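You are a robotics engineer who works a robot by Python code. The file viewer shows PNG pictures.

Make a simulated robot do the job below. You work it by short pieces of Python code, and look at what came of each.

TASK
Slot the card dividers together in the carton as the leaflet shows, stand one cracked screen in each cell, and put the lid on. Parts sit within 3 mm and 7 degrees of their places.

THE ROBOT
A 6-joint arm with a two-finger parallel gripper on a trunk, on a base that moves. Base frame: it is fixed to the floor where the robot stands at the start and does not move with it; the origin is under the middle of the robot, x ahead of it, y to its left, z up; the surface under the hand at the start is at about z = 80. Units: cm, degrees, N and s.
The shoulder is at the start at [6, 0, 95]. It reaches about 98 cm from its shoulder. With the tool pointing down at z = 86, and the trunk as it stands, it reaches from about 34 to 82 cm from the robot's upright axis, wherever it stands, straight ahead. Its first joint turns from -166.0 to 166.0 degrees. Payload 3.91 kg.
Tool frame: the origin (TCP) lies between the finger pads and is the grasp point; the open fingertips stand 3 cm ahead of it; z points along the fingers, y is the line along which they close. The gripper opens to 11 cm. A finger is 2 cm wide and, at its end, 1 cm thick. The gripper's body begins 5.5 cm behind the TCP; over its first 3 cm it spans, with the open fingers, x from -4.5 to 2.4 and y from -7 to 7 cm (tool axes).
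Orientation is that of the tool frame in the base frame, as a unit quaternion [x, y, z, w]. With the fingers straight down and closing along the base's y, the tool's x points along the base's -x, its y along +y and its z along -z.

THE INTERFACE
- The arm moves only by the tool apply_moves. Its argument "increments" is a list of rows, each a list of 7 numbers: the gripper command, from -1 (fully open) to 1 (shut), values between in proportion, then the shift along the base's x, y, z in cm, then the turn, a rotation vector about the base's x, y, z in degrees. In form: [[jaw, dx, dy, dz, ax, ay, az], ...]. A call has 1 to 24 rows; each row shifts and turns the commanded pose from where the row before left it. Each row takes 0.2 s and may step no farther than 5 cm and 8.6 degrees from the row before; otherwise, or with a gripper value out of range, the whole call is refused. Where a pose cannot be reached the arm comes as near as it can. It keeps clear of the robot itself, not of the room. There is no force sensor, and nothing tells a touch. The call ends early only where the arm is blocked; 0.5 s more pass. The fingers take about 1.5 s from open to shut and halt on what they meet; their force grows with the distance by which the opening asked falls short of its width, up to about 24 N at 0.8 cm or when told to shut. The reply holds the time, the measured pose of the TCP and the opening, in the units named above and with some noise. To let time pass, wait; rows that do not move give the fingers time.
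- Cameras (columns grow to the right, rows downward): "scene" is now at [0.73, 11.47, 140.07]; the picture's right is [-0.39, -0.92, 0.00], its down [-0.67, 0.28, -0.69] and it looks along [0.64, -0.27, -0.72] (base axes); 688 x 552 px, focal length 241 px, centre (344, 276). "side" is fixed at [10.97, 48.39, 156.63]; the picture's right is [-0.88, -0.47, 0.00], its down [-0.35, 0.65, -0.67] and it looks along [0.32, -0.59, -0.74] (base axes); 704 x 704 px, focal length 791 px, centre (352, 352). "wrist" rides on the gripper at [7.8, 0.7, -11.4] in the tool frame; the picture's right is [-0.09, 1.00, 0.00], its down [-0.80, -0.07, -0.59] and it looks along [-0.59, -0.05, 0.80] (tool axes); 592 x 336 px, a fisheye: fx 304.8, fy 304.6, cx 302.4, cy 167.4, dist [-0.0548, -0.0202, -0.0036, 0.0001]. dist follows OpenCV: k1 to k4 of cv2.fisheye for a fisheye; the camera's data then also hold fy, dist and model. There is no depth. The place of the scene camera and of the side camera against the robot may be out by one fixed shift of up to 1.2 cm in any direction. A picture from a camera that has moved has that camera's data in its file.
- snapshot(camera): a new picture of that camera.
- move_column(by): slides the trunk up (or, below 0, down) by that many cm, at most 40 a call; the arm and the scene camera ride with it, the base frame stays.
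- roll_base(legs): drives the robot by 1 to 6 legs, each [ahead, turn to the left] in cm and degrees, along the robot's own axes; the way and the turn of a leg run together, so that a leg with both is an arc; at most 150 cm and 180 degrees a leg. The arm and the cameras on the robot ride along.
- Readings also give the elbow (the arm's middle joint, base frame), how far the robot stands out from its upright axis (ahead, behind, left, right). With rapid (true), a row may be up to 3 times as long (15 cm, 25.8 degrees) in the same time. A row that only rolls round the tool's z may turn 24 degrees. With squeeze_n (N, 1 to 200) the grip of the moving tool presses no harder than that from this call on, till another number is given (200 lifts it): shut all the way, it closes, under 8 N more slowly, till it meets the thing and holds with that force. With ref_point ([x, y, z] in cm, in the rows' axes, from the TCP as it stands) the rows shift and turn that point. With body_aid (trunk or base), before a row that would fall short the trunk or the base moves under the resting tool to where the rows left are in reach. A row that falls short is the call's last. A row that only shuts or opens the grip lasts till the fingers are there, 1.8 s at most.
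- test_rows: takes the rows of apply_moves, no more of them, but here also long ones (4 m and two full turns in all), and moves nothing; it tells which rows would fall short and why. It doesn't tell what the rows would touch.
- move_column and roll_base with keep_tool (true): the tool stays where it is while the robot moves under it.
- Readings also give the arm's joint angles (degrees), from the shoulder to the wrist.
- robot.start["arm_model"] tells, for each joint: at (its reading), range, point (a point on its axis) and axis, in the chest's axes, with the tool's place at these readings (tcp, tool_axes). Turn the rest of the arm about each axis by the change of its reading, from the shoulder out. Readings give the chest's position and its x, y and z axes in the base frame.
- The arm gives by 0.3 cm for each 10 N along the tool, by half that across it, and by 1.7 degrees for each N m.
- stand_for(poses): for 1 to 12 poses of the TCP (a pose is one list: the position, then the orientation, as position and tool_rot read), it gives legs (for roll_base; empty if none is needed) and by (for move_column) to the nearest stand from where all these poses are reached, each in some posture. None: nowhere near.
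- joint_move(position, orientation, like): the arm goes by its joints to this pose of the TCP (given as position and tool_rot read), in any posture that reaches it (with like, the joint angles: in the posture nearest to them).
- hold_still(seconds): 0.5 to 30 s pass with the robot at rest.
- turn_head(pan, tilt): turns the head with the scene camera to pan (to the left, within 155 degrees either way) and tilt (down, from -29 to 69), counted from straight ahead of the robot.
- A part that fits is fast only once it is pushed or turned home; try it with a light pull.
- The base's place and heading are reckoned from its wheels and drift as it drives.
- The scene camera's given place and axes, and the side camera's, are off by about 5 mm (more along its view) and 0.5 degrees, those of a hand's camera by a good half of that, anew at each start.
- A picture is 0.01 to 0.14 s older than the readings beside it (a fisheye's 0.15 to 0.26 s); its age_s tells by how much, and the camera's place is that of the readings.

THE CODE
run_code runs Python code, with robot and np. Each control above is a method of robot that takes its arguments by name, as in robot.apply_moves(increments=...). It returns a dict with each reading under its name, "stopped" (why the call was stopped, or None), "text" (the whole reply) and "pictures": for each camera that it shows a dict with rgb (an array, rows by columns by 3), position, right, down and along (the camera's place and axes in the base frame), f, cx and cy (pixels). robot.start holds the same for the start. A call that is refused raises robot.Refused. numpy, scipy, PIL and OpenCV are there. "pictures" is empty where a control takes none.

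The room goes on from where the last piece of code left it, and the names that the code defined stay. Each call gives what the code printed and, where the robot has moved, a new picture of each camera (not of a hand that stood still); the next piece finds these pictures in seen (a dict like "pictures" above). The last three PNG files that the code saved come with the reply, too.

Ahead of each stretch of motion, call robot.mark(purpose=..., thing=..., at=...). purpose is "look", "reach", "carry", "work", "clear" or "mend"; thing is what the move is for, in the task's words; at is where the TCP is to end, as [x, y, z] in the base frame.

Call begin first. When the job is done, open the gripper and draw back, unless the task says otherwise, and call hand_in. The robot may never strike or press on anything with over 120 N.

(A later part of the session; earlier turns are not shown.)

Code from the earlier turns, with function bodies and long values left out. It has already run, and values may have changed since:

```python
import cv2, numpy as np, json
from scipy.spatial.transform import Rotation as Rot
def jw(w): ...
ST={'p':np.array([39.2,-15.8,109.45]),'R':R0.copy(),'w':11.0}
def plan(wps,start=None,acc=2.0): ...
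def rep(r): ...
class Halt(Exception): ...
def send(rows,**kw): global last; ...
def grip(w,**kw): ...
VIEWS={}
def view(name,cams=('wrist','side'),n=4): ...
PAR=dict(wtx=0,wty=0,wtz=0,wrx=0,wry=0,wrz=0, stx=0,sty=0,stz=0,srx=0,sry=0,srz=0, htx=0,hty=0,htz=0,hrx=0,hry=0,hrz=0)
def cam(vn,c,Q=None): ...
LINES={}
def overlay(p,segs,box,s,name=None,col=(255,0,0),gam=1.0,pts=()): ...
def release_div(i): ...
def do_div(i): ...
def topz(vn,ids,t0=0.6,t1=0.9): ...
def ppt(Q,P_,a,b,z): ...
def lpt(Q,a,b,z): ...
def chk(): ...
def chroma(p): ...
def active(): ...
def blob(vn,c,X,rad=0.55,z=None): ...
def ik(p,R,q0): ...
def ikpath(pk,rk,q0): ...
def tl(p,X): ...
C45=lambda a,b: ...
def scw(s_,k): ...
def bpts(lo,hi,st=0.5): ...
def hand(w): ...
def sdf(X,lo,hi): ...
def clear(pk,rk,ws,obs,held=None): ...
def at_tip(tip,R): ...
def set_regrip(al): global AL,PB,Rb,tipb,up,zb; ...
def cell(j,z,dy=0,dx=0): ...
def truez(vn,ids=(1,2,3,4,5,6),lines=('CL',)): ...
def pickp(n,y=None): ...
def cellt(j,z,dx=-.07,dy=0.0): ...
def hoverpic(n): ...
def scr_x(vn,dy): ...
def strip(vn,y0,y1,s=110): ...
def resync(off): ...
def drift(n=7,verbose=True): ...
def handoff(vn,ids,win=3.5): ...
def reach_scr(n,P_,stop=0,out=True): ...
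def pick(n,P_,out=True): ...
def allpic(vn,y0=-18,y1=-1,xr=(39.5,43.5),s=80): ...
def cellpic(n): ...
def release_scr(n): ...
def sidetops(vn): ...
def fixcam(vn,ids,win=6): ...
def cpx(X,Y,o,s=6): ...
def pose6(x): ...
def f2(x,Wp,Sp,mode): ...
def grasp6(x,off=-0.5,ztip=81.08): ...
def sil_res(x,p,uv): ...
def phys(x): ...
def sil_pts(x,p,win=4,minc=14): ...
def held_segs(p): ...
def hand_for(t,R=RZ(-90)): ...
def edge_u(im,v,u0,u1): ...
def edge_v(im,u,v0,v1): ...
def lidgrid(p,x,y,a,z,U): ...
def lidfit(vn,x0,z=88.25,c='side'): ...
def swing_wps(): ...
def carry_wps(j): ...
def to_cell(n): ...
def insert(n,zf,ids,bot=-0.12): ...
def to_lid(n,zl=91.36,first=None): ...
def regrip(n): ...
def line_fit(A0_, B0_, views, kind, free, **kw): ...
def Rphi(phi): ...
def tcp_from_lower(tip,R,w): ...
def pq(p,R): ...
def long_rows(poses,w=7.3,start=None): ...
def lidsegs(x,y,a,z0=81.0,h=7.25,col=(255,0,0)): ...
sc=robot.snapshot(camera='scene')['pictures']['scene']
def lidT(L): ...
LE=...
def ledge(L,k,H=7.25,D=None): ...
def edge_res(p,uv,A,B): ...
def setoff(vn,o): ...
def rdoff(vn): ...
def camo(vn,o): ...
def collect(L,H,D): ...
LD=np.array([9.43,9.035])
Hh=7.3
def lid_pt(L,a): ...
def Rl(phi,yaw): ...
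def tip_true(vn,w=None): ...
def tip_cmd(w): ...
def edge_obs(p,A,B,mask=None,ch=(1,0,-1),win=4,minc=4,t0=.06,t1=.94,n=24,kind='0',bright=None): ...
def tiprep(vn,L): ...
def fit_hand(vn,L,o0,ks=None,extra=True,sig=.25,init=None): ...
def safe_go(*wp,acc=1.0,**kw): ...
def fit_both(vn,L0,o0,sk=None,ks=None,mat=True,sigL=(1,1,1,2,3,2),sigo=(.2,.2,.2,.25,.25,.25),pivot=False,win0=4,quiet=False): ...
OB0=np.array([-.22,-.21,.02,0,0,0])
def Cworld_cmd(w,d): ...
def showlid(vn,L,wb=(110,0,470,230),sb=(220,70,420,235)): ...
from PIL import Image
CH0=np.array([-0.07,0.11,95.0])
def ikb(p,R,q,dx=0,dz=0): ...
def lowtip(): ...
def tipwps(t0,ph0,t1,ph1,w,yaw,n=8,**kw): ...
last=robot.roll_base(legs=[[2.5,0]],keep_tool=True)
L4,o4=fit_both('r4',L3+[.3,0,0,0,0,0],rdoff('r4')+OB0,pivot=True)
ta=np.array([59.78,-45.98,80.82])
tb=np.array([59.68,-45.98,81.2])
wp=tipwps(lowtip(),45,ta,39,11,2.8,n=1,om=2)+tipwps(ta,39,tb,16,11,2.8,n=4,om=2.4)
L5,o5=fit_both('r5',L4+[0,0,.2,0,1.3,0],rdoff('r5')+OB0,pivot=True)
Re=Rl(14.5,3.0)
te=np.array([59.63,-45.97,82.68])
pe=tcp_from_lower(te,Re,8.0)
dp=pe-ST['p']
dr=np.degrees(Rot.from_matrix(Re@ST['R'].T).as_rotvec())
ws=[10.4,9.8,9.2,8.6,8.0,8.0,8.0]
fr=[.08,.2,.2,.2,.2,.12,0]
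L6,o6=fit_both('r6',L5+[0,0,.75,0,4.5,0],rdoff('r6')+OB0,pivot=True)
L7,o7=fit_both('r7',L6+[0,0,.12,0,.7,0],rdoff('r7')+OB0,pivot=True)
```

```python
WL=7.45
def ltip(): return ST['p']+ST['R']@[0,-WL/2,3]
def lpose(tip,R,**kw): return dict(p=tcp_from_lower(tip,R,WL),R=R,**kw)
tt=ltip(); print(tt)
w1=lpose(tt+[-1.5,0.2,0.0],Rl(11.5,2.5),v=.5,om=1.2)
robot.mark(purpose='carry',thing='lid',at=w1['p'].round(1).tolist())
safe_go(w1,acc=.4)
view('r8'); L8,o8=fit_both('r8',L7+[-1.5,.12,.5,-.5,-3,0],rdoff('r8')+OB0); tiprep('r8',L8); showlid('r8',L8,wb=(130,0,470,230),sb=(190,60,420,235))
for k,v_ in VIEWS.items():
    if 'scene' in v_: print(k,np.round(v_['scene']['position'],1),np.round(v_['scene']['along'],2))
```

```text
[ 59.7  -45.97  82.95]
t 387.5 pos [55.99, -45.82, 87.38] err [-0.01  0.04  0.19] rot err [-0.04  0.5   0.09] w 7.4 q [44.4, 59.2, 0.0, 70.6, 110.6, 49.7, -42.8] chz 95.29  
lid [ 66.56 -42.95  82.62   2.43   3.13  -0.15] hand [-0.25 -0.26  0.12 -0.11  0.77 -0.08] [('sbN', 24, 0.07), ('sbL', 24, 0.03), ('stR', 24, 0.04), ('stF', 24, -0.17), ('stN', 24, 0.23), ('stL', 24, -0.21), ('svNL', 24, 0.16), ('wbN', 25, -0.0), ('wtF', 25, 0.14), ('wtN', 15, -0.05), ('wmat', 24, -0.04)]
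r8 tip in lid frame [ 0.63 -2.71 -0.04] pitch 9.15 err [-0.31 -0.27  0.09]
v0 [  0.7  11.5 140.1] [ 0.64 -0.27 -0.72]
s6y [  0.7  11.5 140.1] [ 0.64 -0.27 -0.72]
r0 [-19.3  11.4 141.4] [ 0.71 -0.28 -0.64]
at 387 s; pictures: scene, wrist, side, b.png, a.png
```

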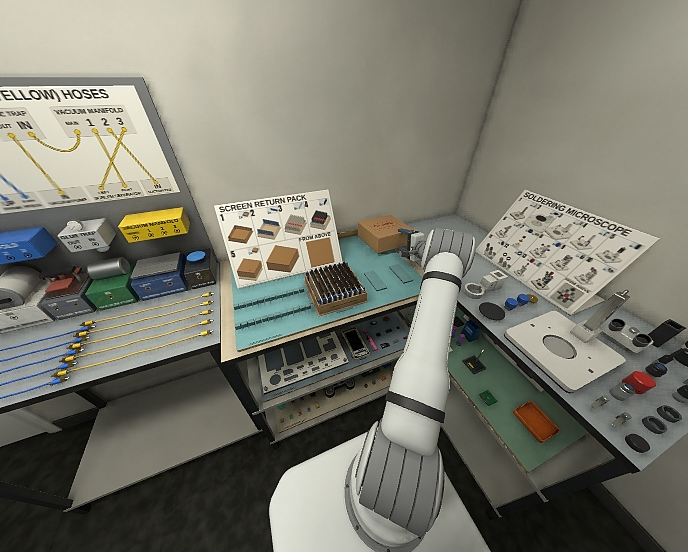

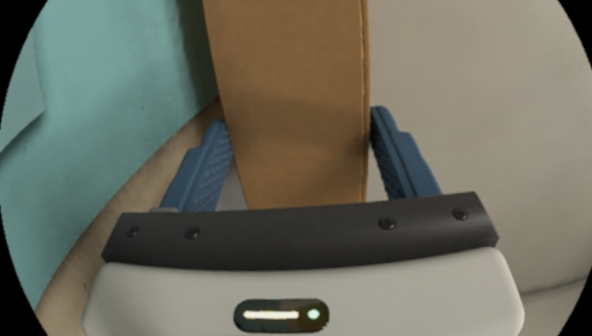

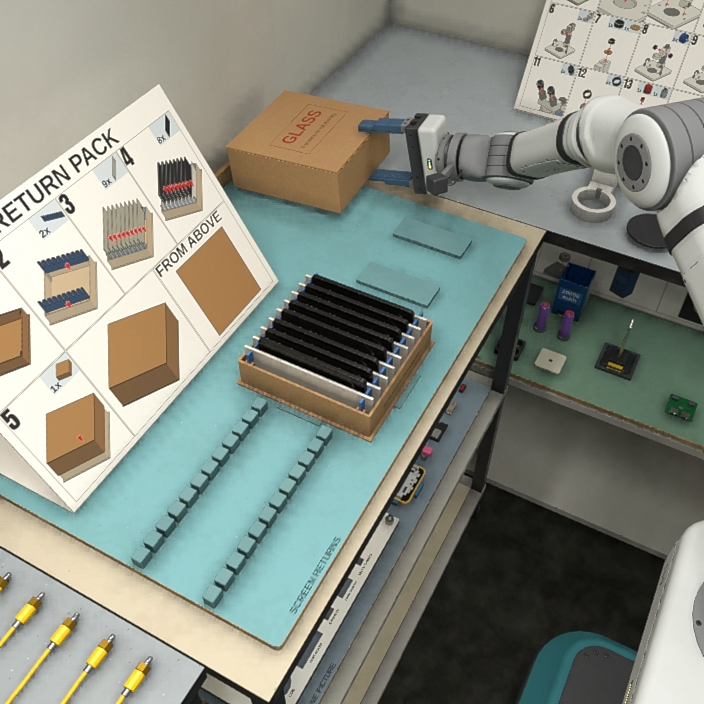

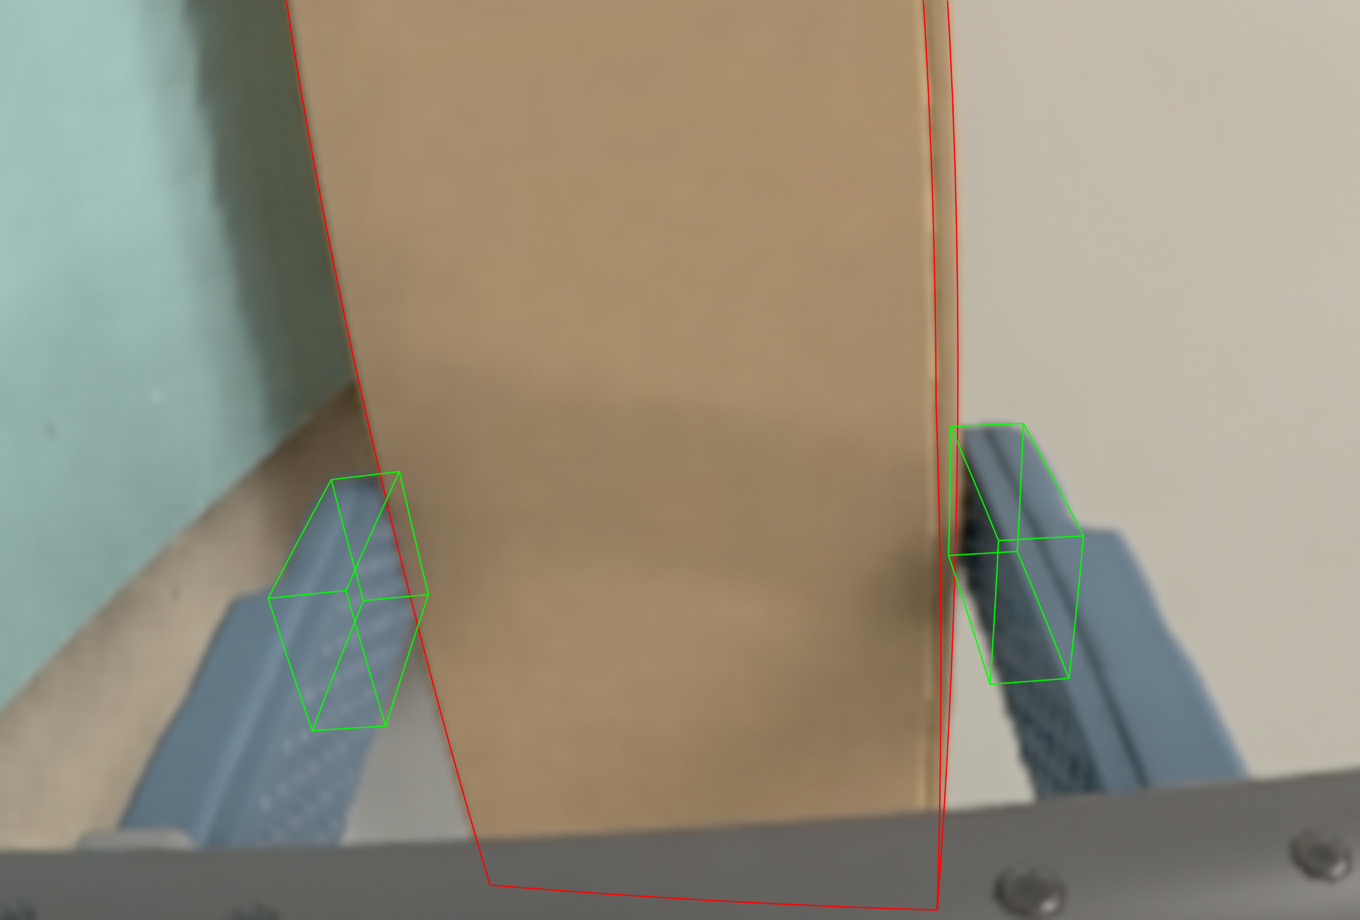

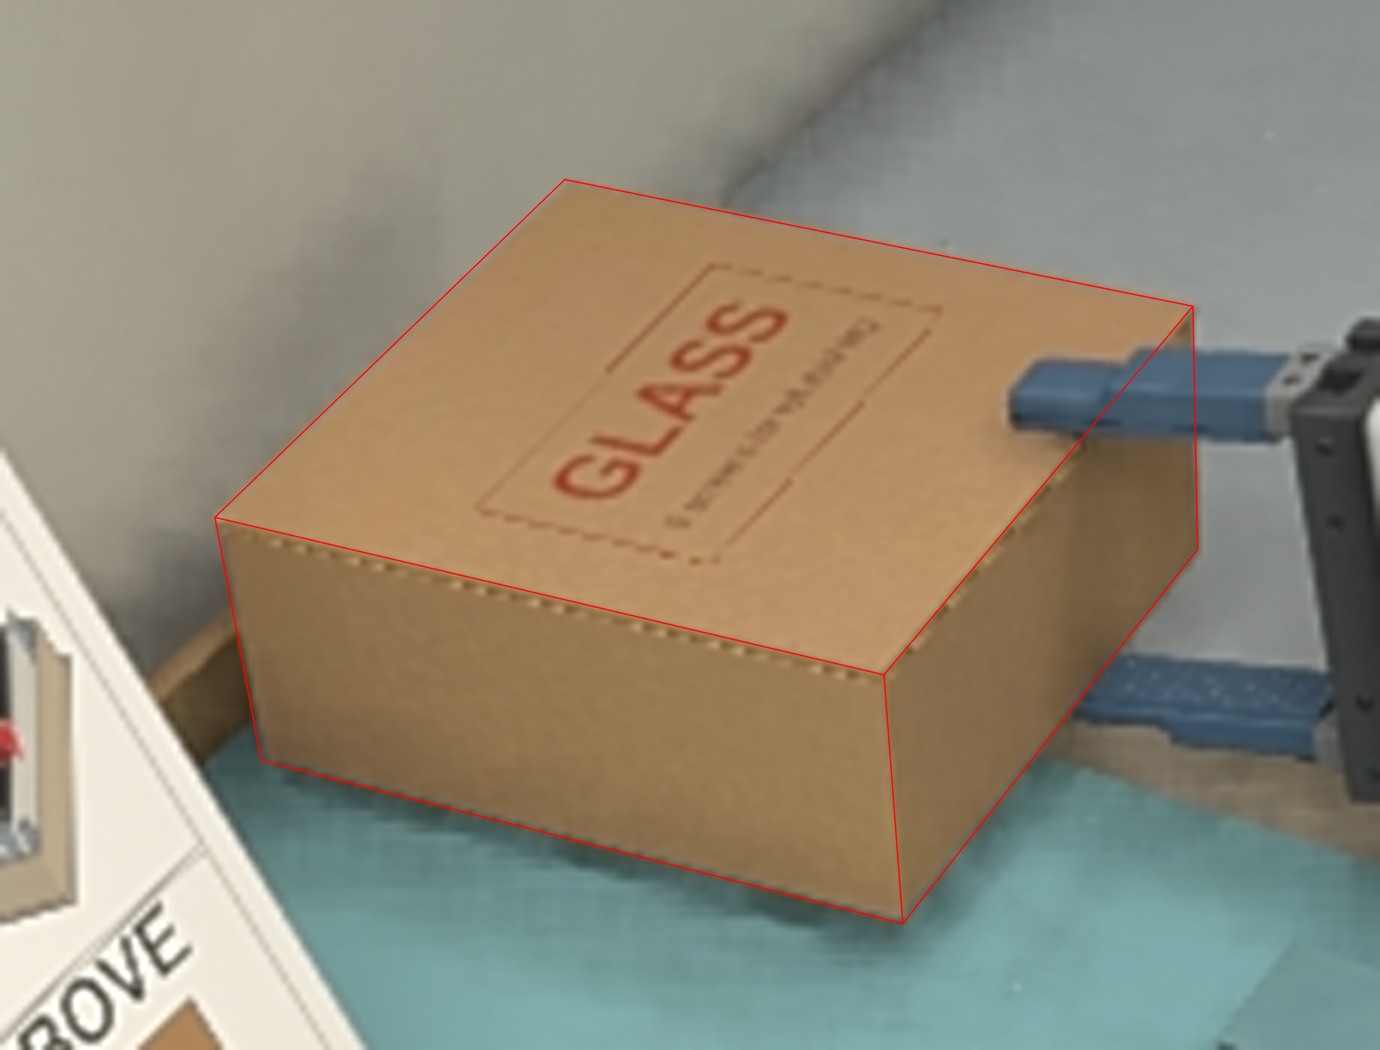

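```python
found=[]
def scan(o,name,d=0):
    if isinstance(o,dict):
        if 'along' in o and 'rgb' in o:
            if o['along'][0]<-0.2 and o['rgb'].shape[1]==688: found.append((name,o))
        elif d<3:
            for k,x in list(o.items()): scan(x,name+'/'+str(k),d+1)
for k,x in list(globals().items()):
    if not k.startswith('__'): scan(x,k)
print([(n,np.round(o['position'],1),np.round(o['along'],2)) for n,o in found])
import os,glob
print(sorted((os.path.getmtime(f),f) for f in glob.glob('*.png'))[-12:])
if found:
    o=found[0][1]; Image.fromarray(np.clip(o['rgb'],0,255).astype(np.uint8)).save('c.png')
q0=np.array(last['joint angles']); CH=np.array(last['chest position'])
for dx,dz in ((0,16),(0,20),(-2.7,12),(-6,7),(-8,7),(-12,7),(-16,7),(-12,0),(-16,0)):
    out=[]
    for x,z,ph in ((34.8,90.5,11),(34.8,86.3,14),(34.8,83,9),(31,83,9)):
        R=Rl(ph,0); q,e=ikb(tcp_from_lower([x,-12.4,z],R,7.4),R,[25,40,0,130,150,80,-90],dx,dz); out.append(np.delete(q,2).round(0).astype(int).tolist())
    print(dx,dz,out)
```

```text
[('sc', array([-11.2,  21.2, 137.8]), array([-0.24,  0.41, -0.88]))]
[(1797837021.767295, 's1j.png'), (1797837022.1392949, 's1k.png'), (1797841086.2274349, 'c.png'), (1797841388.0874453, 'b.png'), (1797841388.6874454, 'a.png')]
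0 16 [[27, 48, 145, 154, 91, -96], [26, 53, 143, 154, 90, -97], [27, 63, 139, 153, 100, -100], [31, 65, 143, 148, 105, -105]]
0 20 [[27, 55, 142, 154, 95, -98], [26, 61, 139, 154, 94, -99], [27, 70, 134, 153, 102, -101], [31, 72, 138, 148, 107, -106]]
-2.7 12 [[25, 39, 144, 156, 82, -91], [24, 45, 142, 156, 82, -93], [25, 55, 139, 156, 94, -96], [28, 56, 144, 152, 99, -99]]
-6 7 [[22, 31, 141, 157, 71, -87], [22, 37, 139, 158, 72, -88], [22, 46, 138, 158, 84, -91], [25, 46, 143, 155, 89, -94]]
-8 7 [[21, 32, 138, 158, 69, -86], [21, 37, 136, 159, 70, -88], [21, 46, 135, 159, 82, -90], [24, 46, 141, 157, 87, -93]]
-12 7 [[19, 34, 131, 160, 65, -85], [19, 39, 130, 160, 65, -86], [19, 47, 129, 161, 77, -89], [21, 46, 135, 159, 82, -90]]
-16 7 [[17, 36, 125, 161, 61, -84], [17, 41, 123, 161, 61, -85], [17, 48, 123, 162, 72, -87], [19, 47, 129, 161, 77, -89]]
-12 0 [[19, 23, 131, 157, 55, -80], [19, 28, 131, 158, 56, -82], [19, 36, 132, 160, 69, -86], [21, 34, 138, 158, 73, -87]]
-16 0 [[17, 27, 125, 159, 52, -80], [17, 31, 124, 159, 53, -81], [17, 38, 125, 161, 65, -84], [19, 36, 131, 160, 69, -86]]
at 387 s; pictures: c.png
```

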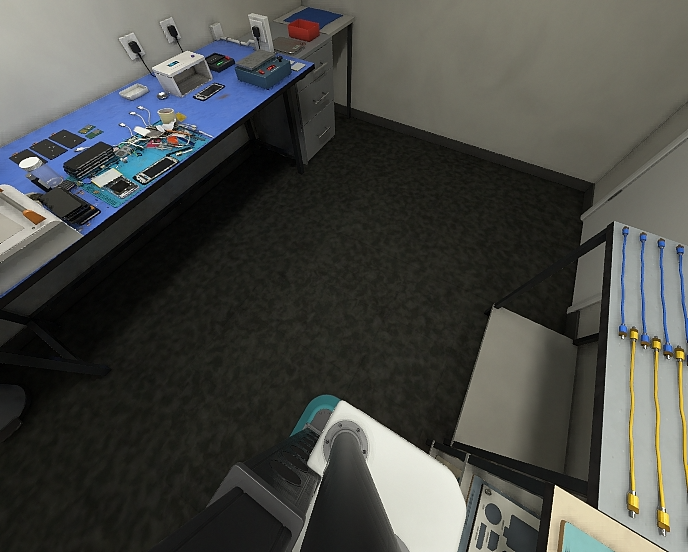

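```python
def hit(o,u,v_,z):
    d=np.array(o['along'])+np.array(o['right'])*(u-o['cx'])/o['f']+np.array(o['down'])*(v_-o['cy'])/o['f']; P=np.array(o['position']); return P+d*(z-P[2])/d[2]
for uv,z in (((108,372),0),((302,172),0),((0,300),80),((312,66),80),((22,400),45),((22,400),0)): print(uv,z,hit(sc,*uv,z).round(0))
# lid pose in the commanded tool frame
def lid_in_tool(vn,L):
    p=cam(vn,'wrist'); R_,t_=lidT(L); return p['Rt'].T@R_,p['Rt'].T@(t_-p['pt'])
Rg,tg=lid_in_tool('r8',L8); print(Rg,tg)
Rg7,tg7=lid_in_tool('r7',L7); print(np.degrees(Rot.from_matrix(Rg@Rg7.T).as_rotvec()),tg-tg7)
w7=VIEWS['r7']['wrist']['rgb'].astype(float); w8=VIEWS['r8']['wrist']['rgb'].astype(float)
print(LINES.keys(),[ (k,np.round(LINES[k](PAR),2).tolist()) for k in LINES])
```

```text
(108, 372) 0 [-128.  -29.    0.]
(302, 172) 0 [-128.  152.    0.]
(0, 300) 80 [-100.   -3.   80.]
(312, 66) 80 [-101.  143.   80.]
(22, 400) 45 [-107.  -33.   45.]
(22, 400) 0 [-154.  -59.    0.]
[[ 0.    1.    0.  ]
 [ 0.16 -0.    0.99]
 [ 0.99 -0.   -0.16]] [ 2.72 -2.27 11.68]
[ 0.03 -0.11  0.07] [ 0.12  0.   -0.03]
dict_keys(['D1', 'D2', 'D3', 'D4', 'D5', 'D6', 'D7', 'D8', 'D9', 'CN', 'CF', 'CR', 'CL', 'FF', 'FR', 'K1', 'K2', 'Aright', 'Anear', 'Anear2', 'Afar', 'Aleft', 'Bright', 'Bnear', 'Bnear2', 'Bfar', 'Bleft', 'LtN', 'LtF', 'LtL', 'LtR', 'LbN', 'LbL', 'LvNL', 'LvNR']) [('D1', [[35.3, 2.53, 86.34], [52.5, 2.5, 86.34]]), ('D2', [[35.3, 4.58, 86.34], [52.5, 4.54, 86.34]]), ('D3', [[35.3, 6.63, 86.34], [52.5, 6.59, 86.34]]), ('D4', [[35.3, 8.68, 86.34], [52.5, 8.64, 86.34]]), ('D5', [[35.3, 10.73, 86.34], [52.5, 10.69, 86.34]]), ('D6', [[35.3, 12.78, 86.34], [52.5, 12.75, 86.34]]), ('D7', [[35.3, 14.84, 86.34], [52.5, 14.8, 86.34]]), ('D8', [[35.3, 16.89, 86.34], [52.5, 16.85, 86.34]]), ('D9', [[35.3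, 18.94, 86.34], [52.5, 18.9, 86.34]]), ('CN', [[34.74, -18.34, 85.13], [34.78, -1.22, 85.13]]), ('CF', [[52.65, -18.38, 85.13], [52.68, -1.26, 85.13]]), ('CR', [[34.74, -18.34, 85.13], [52.65, -18.38, 85.13]]), ('CL', [[34.78, -1.22, 85.13], [52.68, -1.26, 85.13]]), ('FF', [[52.5, -17.32, 81.23], [52.52, -4.82, 81.23]]), ('FR', [[37.7, -18.2, 81.23], [50.2, -18.22, 81.23]]), ('K1', [[35.5, 21.0, 86.35], [52.0, 20.97, 86.35]]), ('K2', [[35.5, 23.04, 86.35], [52.0, 23.01, 86.35]]), ('Aright', [[36.04, -29.24, 83.91], [48.64, -29.26, 83.91]]), ('Anear', [[35.02, -28.72, 83.91], [35.03, -24.12, 83.91]]), ('Anear2', [[35.02, -28.12, 81.71], [35.03, -23.52, 81.71]]), ('Afar', [[51.85, -28.75, 83.18], [51.86, -23.55, 83.18]]), ('Aleft', [[38.25, -23.01, 80.98], [50.85, -23.04, 80.98]]), ('Bright', [[35.98, -41.12, 83.91], [48.58, -41.18, 83.91]]), ('Bnear', [[34.97, -40.6, 83.91], [35.0, -36.0, 83.91]]), ('Bnear2', [[34.97, -40.0, 81.71], [35.0, -35.4, 81.71]]), ('Bfar', [[51.8, -40.69, 83.18], [51.83, -35.49, 83.18]]), ('Bleft', [[38.22, -34.9, 80.98], [50.82, -34.97, 80.98]]), ('LtN', [[56.75, -24.31, 88.2], [56.8, -42.39, 88.2]]), ('LtF', [[75.67, -27.87, 88.2], [75.71, -42.33, 88.2]]), ('LtL', [[56.75, -24.31, 88.2], [69.98, -24.27, 88.2]]), ('LtR', [[56.8, -42.39, 88.2], [75.71, -42.33, 88.2]]), ('LbN', [[56.75, -24.31, 80.98], [56.8, -42.39, 80.98]]), ('LbL', [[56.75, -24.31, 80.98], [65.26, -24.29, 80.98]]), ('LvNL', [[56.75, -24.31, 80.98], [56.75, -24.31, 88.2]]), ('LvNR', [[56.8, -42.39, 80.98], [56.8, -42.39, 88.2]])]
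at 387 s; pictures: none, as the robot has not moved
```

```python
def resync(p0,R0):
    p1=np.array(last['position']); R1=Rot.from_quat(last['tool_rot']).as_matrix()
    ST['p']=ST['p']+(p1-p0); print('shift',p1-p0,'turn',np.degrees(Rot.from_matrix(R1@R0.T).as_rotvec()),'w',last['width'],last['stopped'],last['robot x, y, heading'],last['joint angles'])
robot.mark(purpose='carry',thing='lid',at=(ST['p']+[-8,0,7]).round(1).tolist())
p0=np.array(last['position']); R0=Rot.from_quat(last['tool_rot']).as_matrix()
last=robot.roll_base(legs=[[-8,0]]); resync(p0,R0)
if abs(last['width']-7.4)>.08 or last['stopped']: raise Halt()
p0=np.array(last['position']); R0=Rot.from_quat(last['tool_rot']).as_matrix()
last=robot.move_column(by=7); resync(p0,R0); rep(last)
view('r9'); L9,o9=fit_both('r9',L8+np.r_[ST['p']-VIEWS['r8']['cmd']['p'],0,0,0],rdoff('r9')+OB0,mat=False); tiprep('r9',L9); showlid('r9',L9,wb=(130,0,470,230),sb=(230,50,460,225))
```

```text
shift [-8.05 -0.06  0.16] turn [0. 0. 0.] w 7.4 None [-26.23, -0.28, 0.3] [44.4, 59.2, 0.0, 70.6, 110.6, 49.7, -42.7]
shift [-0.09  0.02  6.73] turn [0. 0. 0.] w 7.4 None [-25.85, -0.45, 0.2] [44.3, 59.4, 0.0, 70.5, 110.7, 49.7, -42.9]
t 390.1 pos [47.85, -45.86, 94.27] err [-0.01  0.04  0.19] rot err [-0.04  0.5   0.09] w 7.4 q [44.3, 59.4, 0.0, 70.5, 110.7, 49.7, -42.9] chz 102.44  
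lid [ 58.59 -42.86  89.49   2.32   3.27  -0.19] hand [-0.07 -0.16  0.14 -0.09  0.93  0.08] [('sbN', 24, 0.22), ('sbL', 24, 0.03), ('stR', 24, 0.05), ('stF', 24, -0.18), ('stN', 24, 0.16), ('stL', 24, -0.2), ('svNL', 24, 0.18), ('wbN', 25, -0.03), ('wtF', 25, 0.11), ('wtN', 15, -0.02)]
r9 tip in lid frame [ 0.63 -2.75 -0.04] pitch 9.17 err [-0.14 -0.17  0.11]
at 390 s; pictures: scene, wrist, side, b.png, a.png
```

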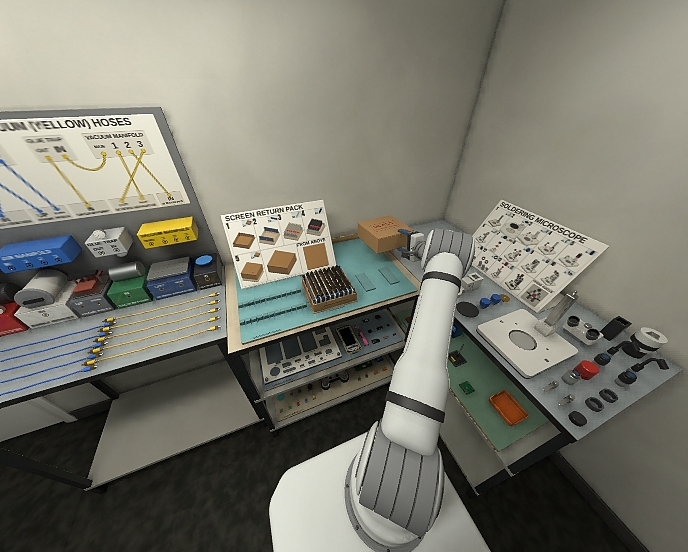

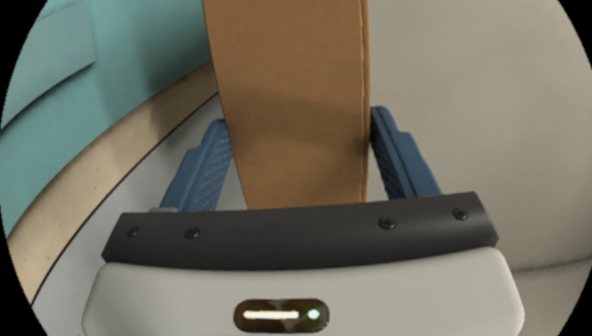

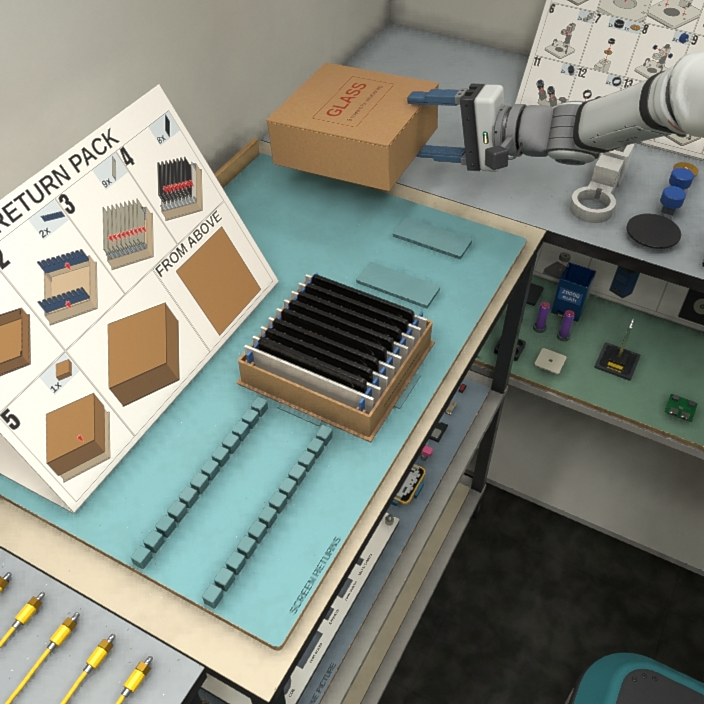

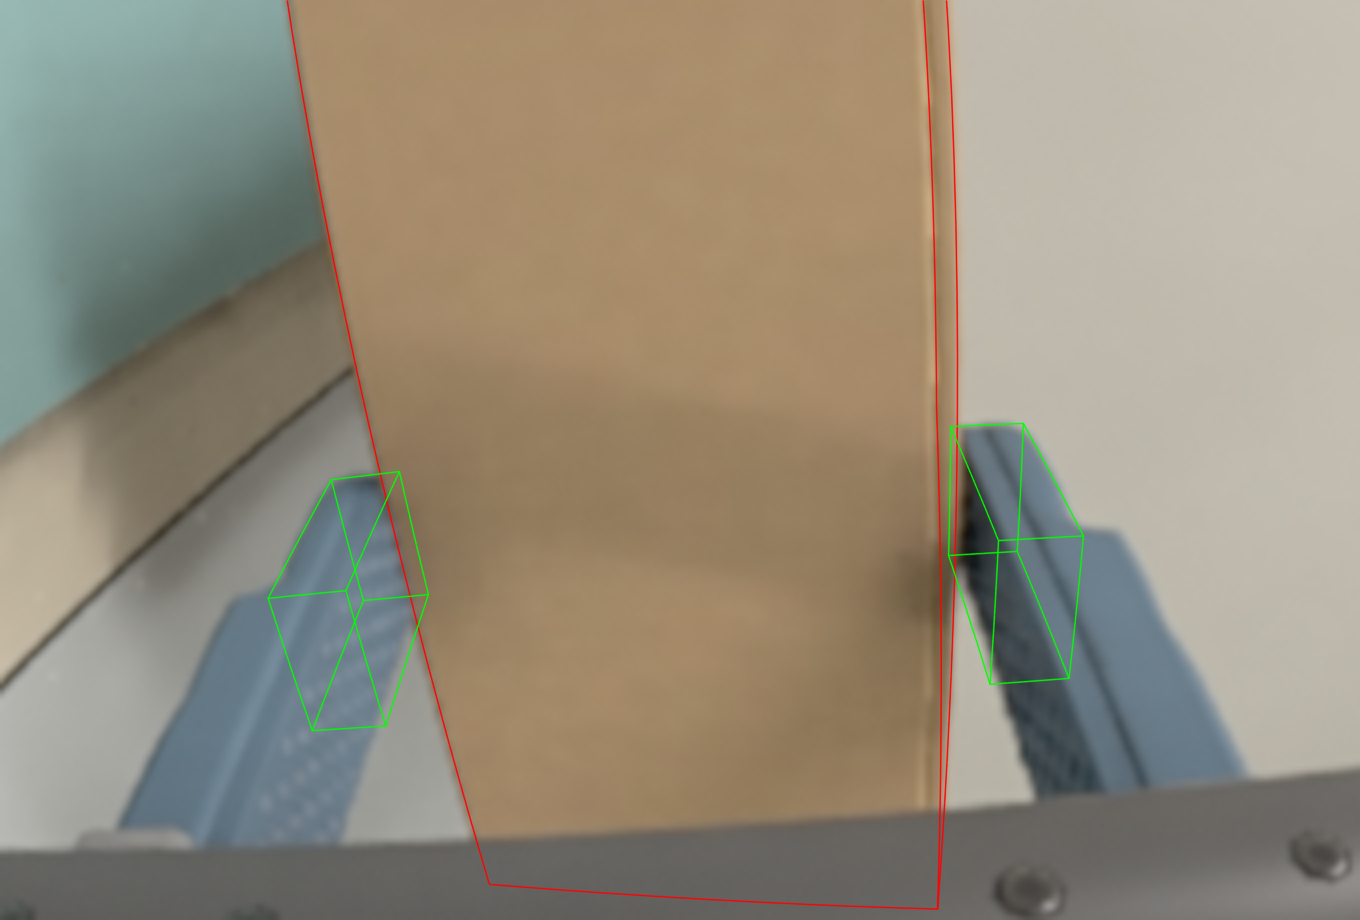

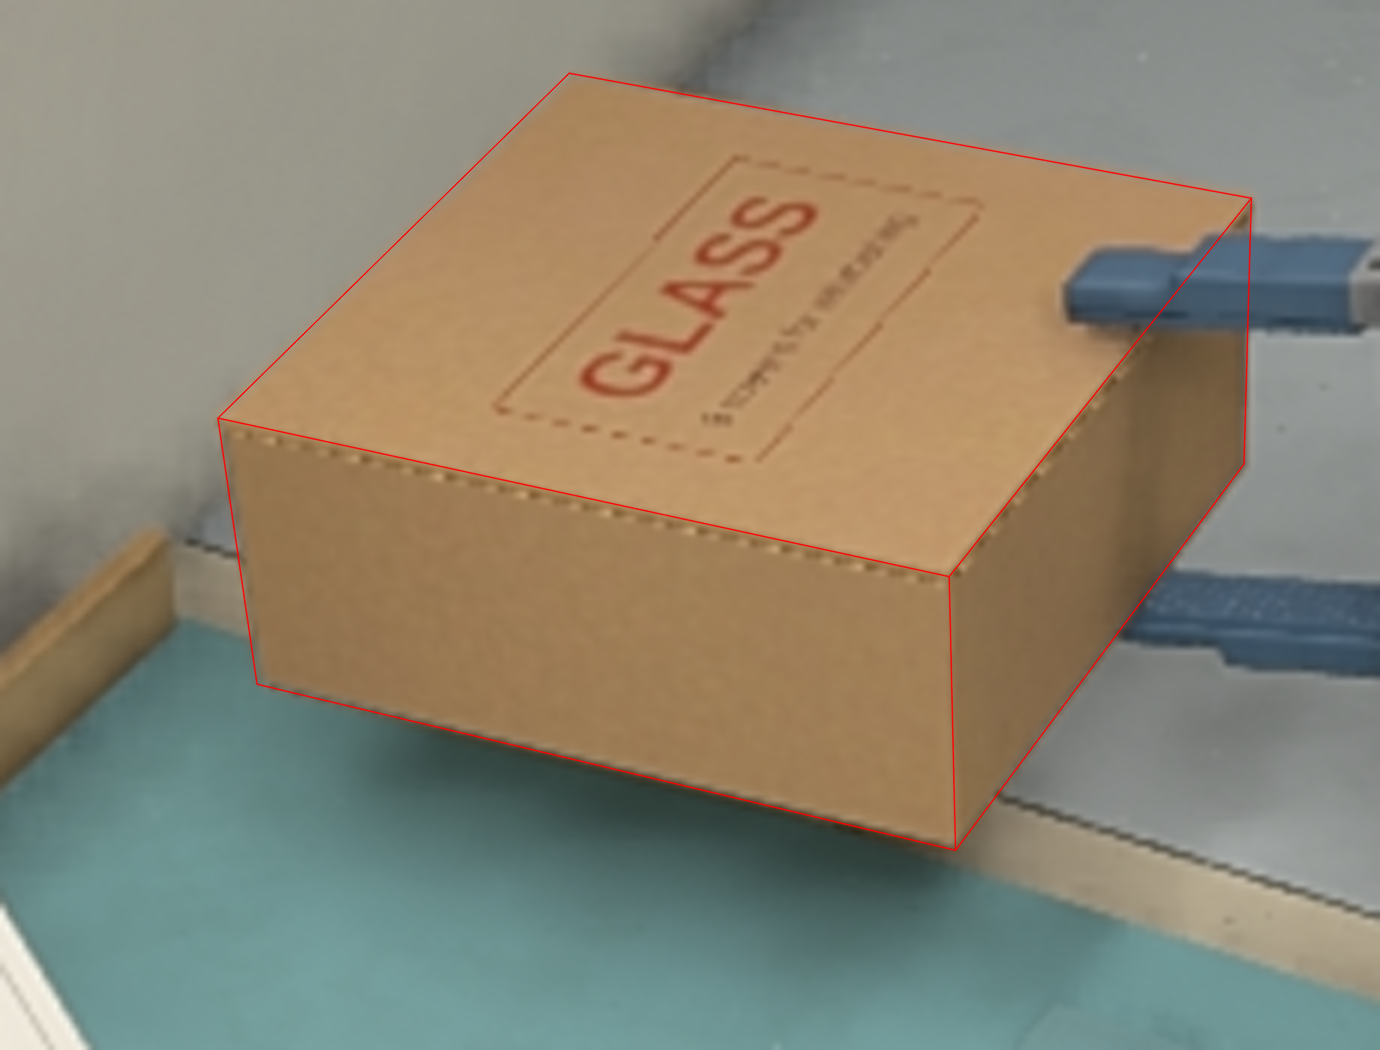

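```python
print(sidetops('r9'))
def cmd_for(Ldes,ref,**kw):
    Lm,c=ref; Rm_,tm=lidT(Lm); Rd_,td=lidT(np.array(Ldes,float)); D=Rd_@Rm_.T
    return dict(p=td+D@(c['p']-tm),R=D@c['R'],**kw)
REF=(L9.copy(),dict(VIEWS['r9']['cmd']))
Lh=[43.71,-9.8,89.8,-0.12,3,0]
wa=cmd_for([45.5,-28,90.0,0.8,3,0],REF,v=2.6,r=12); wb_=cmd_for(Lh,REF,v=2.6)
rows,e,pk,rk=plan([wa,wb_],acc=.45); print(len(rows),robot.test_rows(increments=rows[:24])['text'])
CH=np.array(last['chest position']); qs=ikpath(pk-(CH-CH0),rk,np.array(last['joint angles'])); print(np.delete(qs,2,1)[::3].round(0))
# lid corners along the path against the leaflet
Rg,tg=REF[1]['R'].T@lidT(L9)[0],REF[1]['R'].T@(lidT(L9)[1]-REF[1]['p'])
for k in range(0,len(pk),2):
    R=rk[k].as_matrix(); c=pk[k]+R@(tg+Rg@[LD[0],LD[1],0]); print(k,c.round(1),round(58.2+.54*(c[2]-81.5)-c[0],1))
```

```text
[[[255   0   0]
  [151 147 137]
  [153 148 138]
  ...
  [156 184 183]
  [159 187 186]
  [161 189 188]]

 [[255   0   0]
  [151 147 137]
  [152 148 138]
  ...
  [158 186 184]
  [160 188 187]
  [162 189 189]]

 [[255   0   0]
  [152 147 137]
  [152 147 138]
  ...
  [159 187 186]
  [162 189 188]
  [163 191 189]]

 ...

 [[146 141 132]
  [146 141 132]
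  [146 141 132]
  ...
  [167 194 194]
  [169 197 196]
  [171 198 197]]

 [[146 141 132]
  [146 141 132]
  [146 141 132]
  ...
  [167 193 193]
  [168 196 195]
  [170 197 197]]

 [[255   0   0]
  [146 141 132]
  [146 141 131]
  ...
  [165 192 192]
  [167 194 194]
  [170 197 196]]]
20 every row is in reach
[[ 44.  60.  71. 112.  50. -44.]
 [ 44.  56.  78. 115.  52. -49.]
 [ 43.  49.  94. 122.  55. -59.]
 [ 41.  43. 109. 129.  59. -68.]
 [ 37.  38. 122. 138.  63. -76.]
 [ 29.  34. 131. 148.  66. -82.]
 [ 23.  33. 136. 156.  69. -85.]]
0 [ 67.6 -33.5  88.9] -5.4
2 [ 66.8 -32.5  89. ] -4.6
4 [ 64.9 -30.3  89. ] -2.6
6 [ 62.  -27.   89.2] 0.4
8 [ 59.1 -23.1  89.3] 3.3
10 [ 56.8 -18.8  89.4] 5.7
12 [ 55.1 -14.2  89.4] 7.4
14 [54.  -9.5 89.4] 8.5
16 [53.5 -5.  89.4] 8.9
18 [53.3 -2.1 89.3] 9.2
20 [53.1 -0.8 89.3] 9.3
at 390 s; pictures: scene, wrist, side
```

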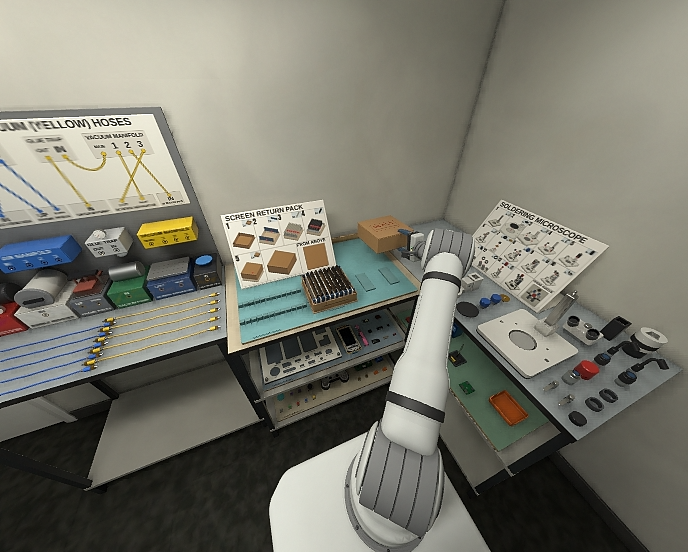

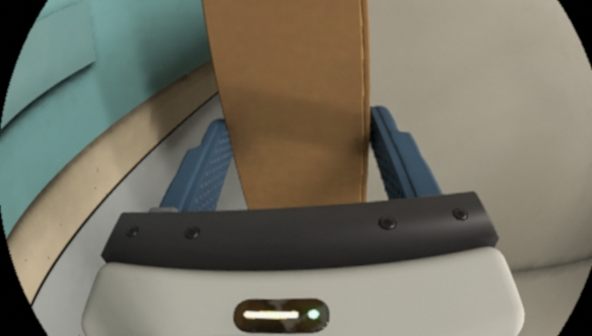

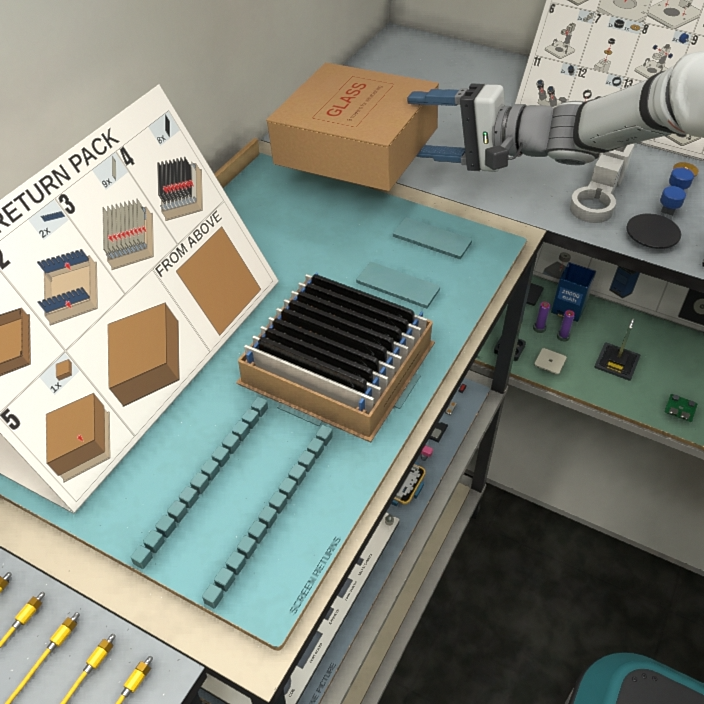

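```python
a=VIEWS['r9']['side']['rgb'][265:445,230:445]; Image.fromarray(np.clip(255*(a/255.)**.6,0,255).astype(np.uint8)).resize((215*5,180*5),Image.LANCZOS).save('c.png')
robot.mark(purpose='carry',thing='lid',at=wb_['p'].round(1).tolist())
send(rows)
view('h0',cams=('wrist','side','scene'),n=6); H0,oh0=fit_both('h0',Lh,rdoff('h0')+OB0,mat=False); tiprep('h0',H0)
CS=[tuple(LINES[k](PAR))+((0,255,255),) for k in ('CN','CR','CL')]
def showc(vn,L,wb=(0,0,420,300),sb=(215,225,455,450)):
    p=cam(vn,'wrist'); overlay(p,[tuple(ledge(L,k,Hh)) for k in LE if k!='bR']+CS,wb,3,'b.png',gam=.7); overlay(cam(vn,'side'),[tuple(ledge(L,k,Hh)) for k in LE if k!='bR']+CS,sb,5,'a.png',gam=.9)
showc('h0',H0)
```

```text
t 394.6 pos [32.92, -12.42, 94.53] err [ 0.08 -0.03  0.2 ] rot err [0.01 0.54 0.22] w 7.34 q [21.0, 31.8, 0.0, 136.8, 157.4, 67.6, -85.4] chz 102.44  
lid [43.84 -9.82 89.26  0.16  6.55  0.04] hand [ 0.25 -0.17  0.47 -1.86  5.13  0.15] [('sbN', 24, -0.03), ('sbL', 24, -0.17), ('stR', 24, 0.32), ('stF', 24, -0.19), ('stN', 24, 0.41), ('stL', 24, -0.25), ('svNL', 24, 0.2), ('wbN', 23, -0.05), ('wtR', 8, -0.63), ('wtF', 26, 0.44), ('wtN', 13, 0.36)]
h0 tip in lid frame [ 0.44 -2.84  0.16] pitch 9.81 err [-0.13 -0.31  0.29]
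at 395 s; pictures: scene, wrist, side, c.png, b.png, a.png
```

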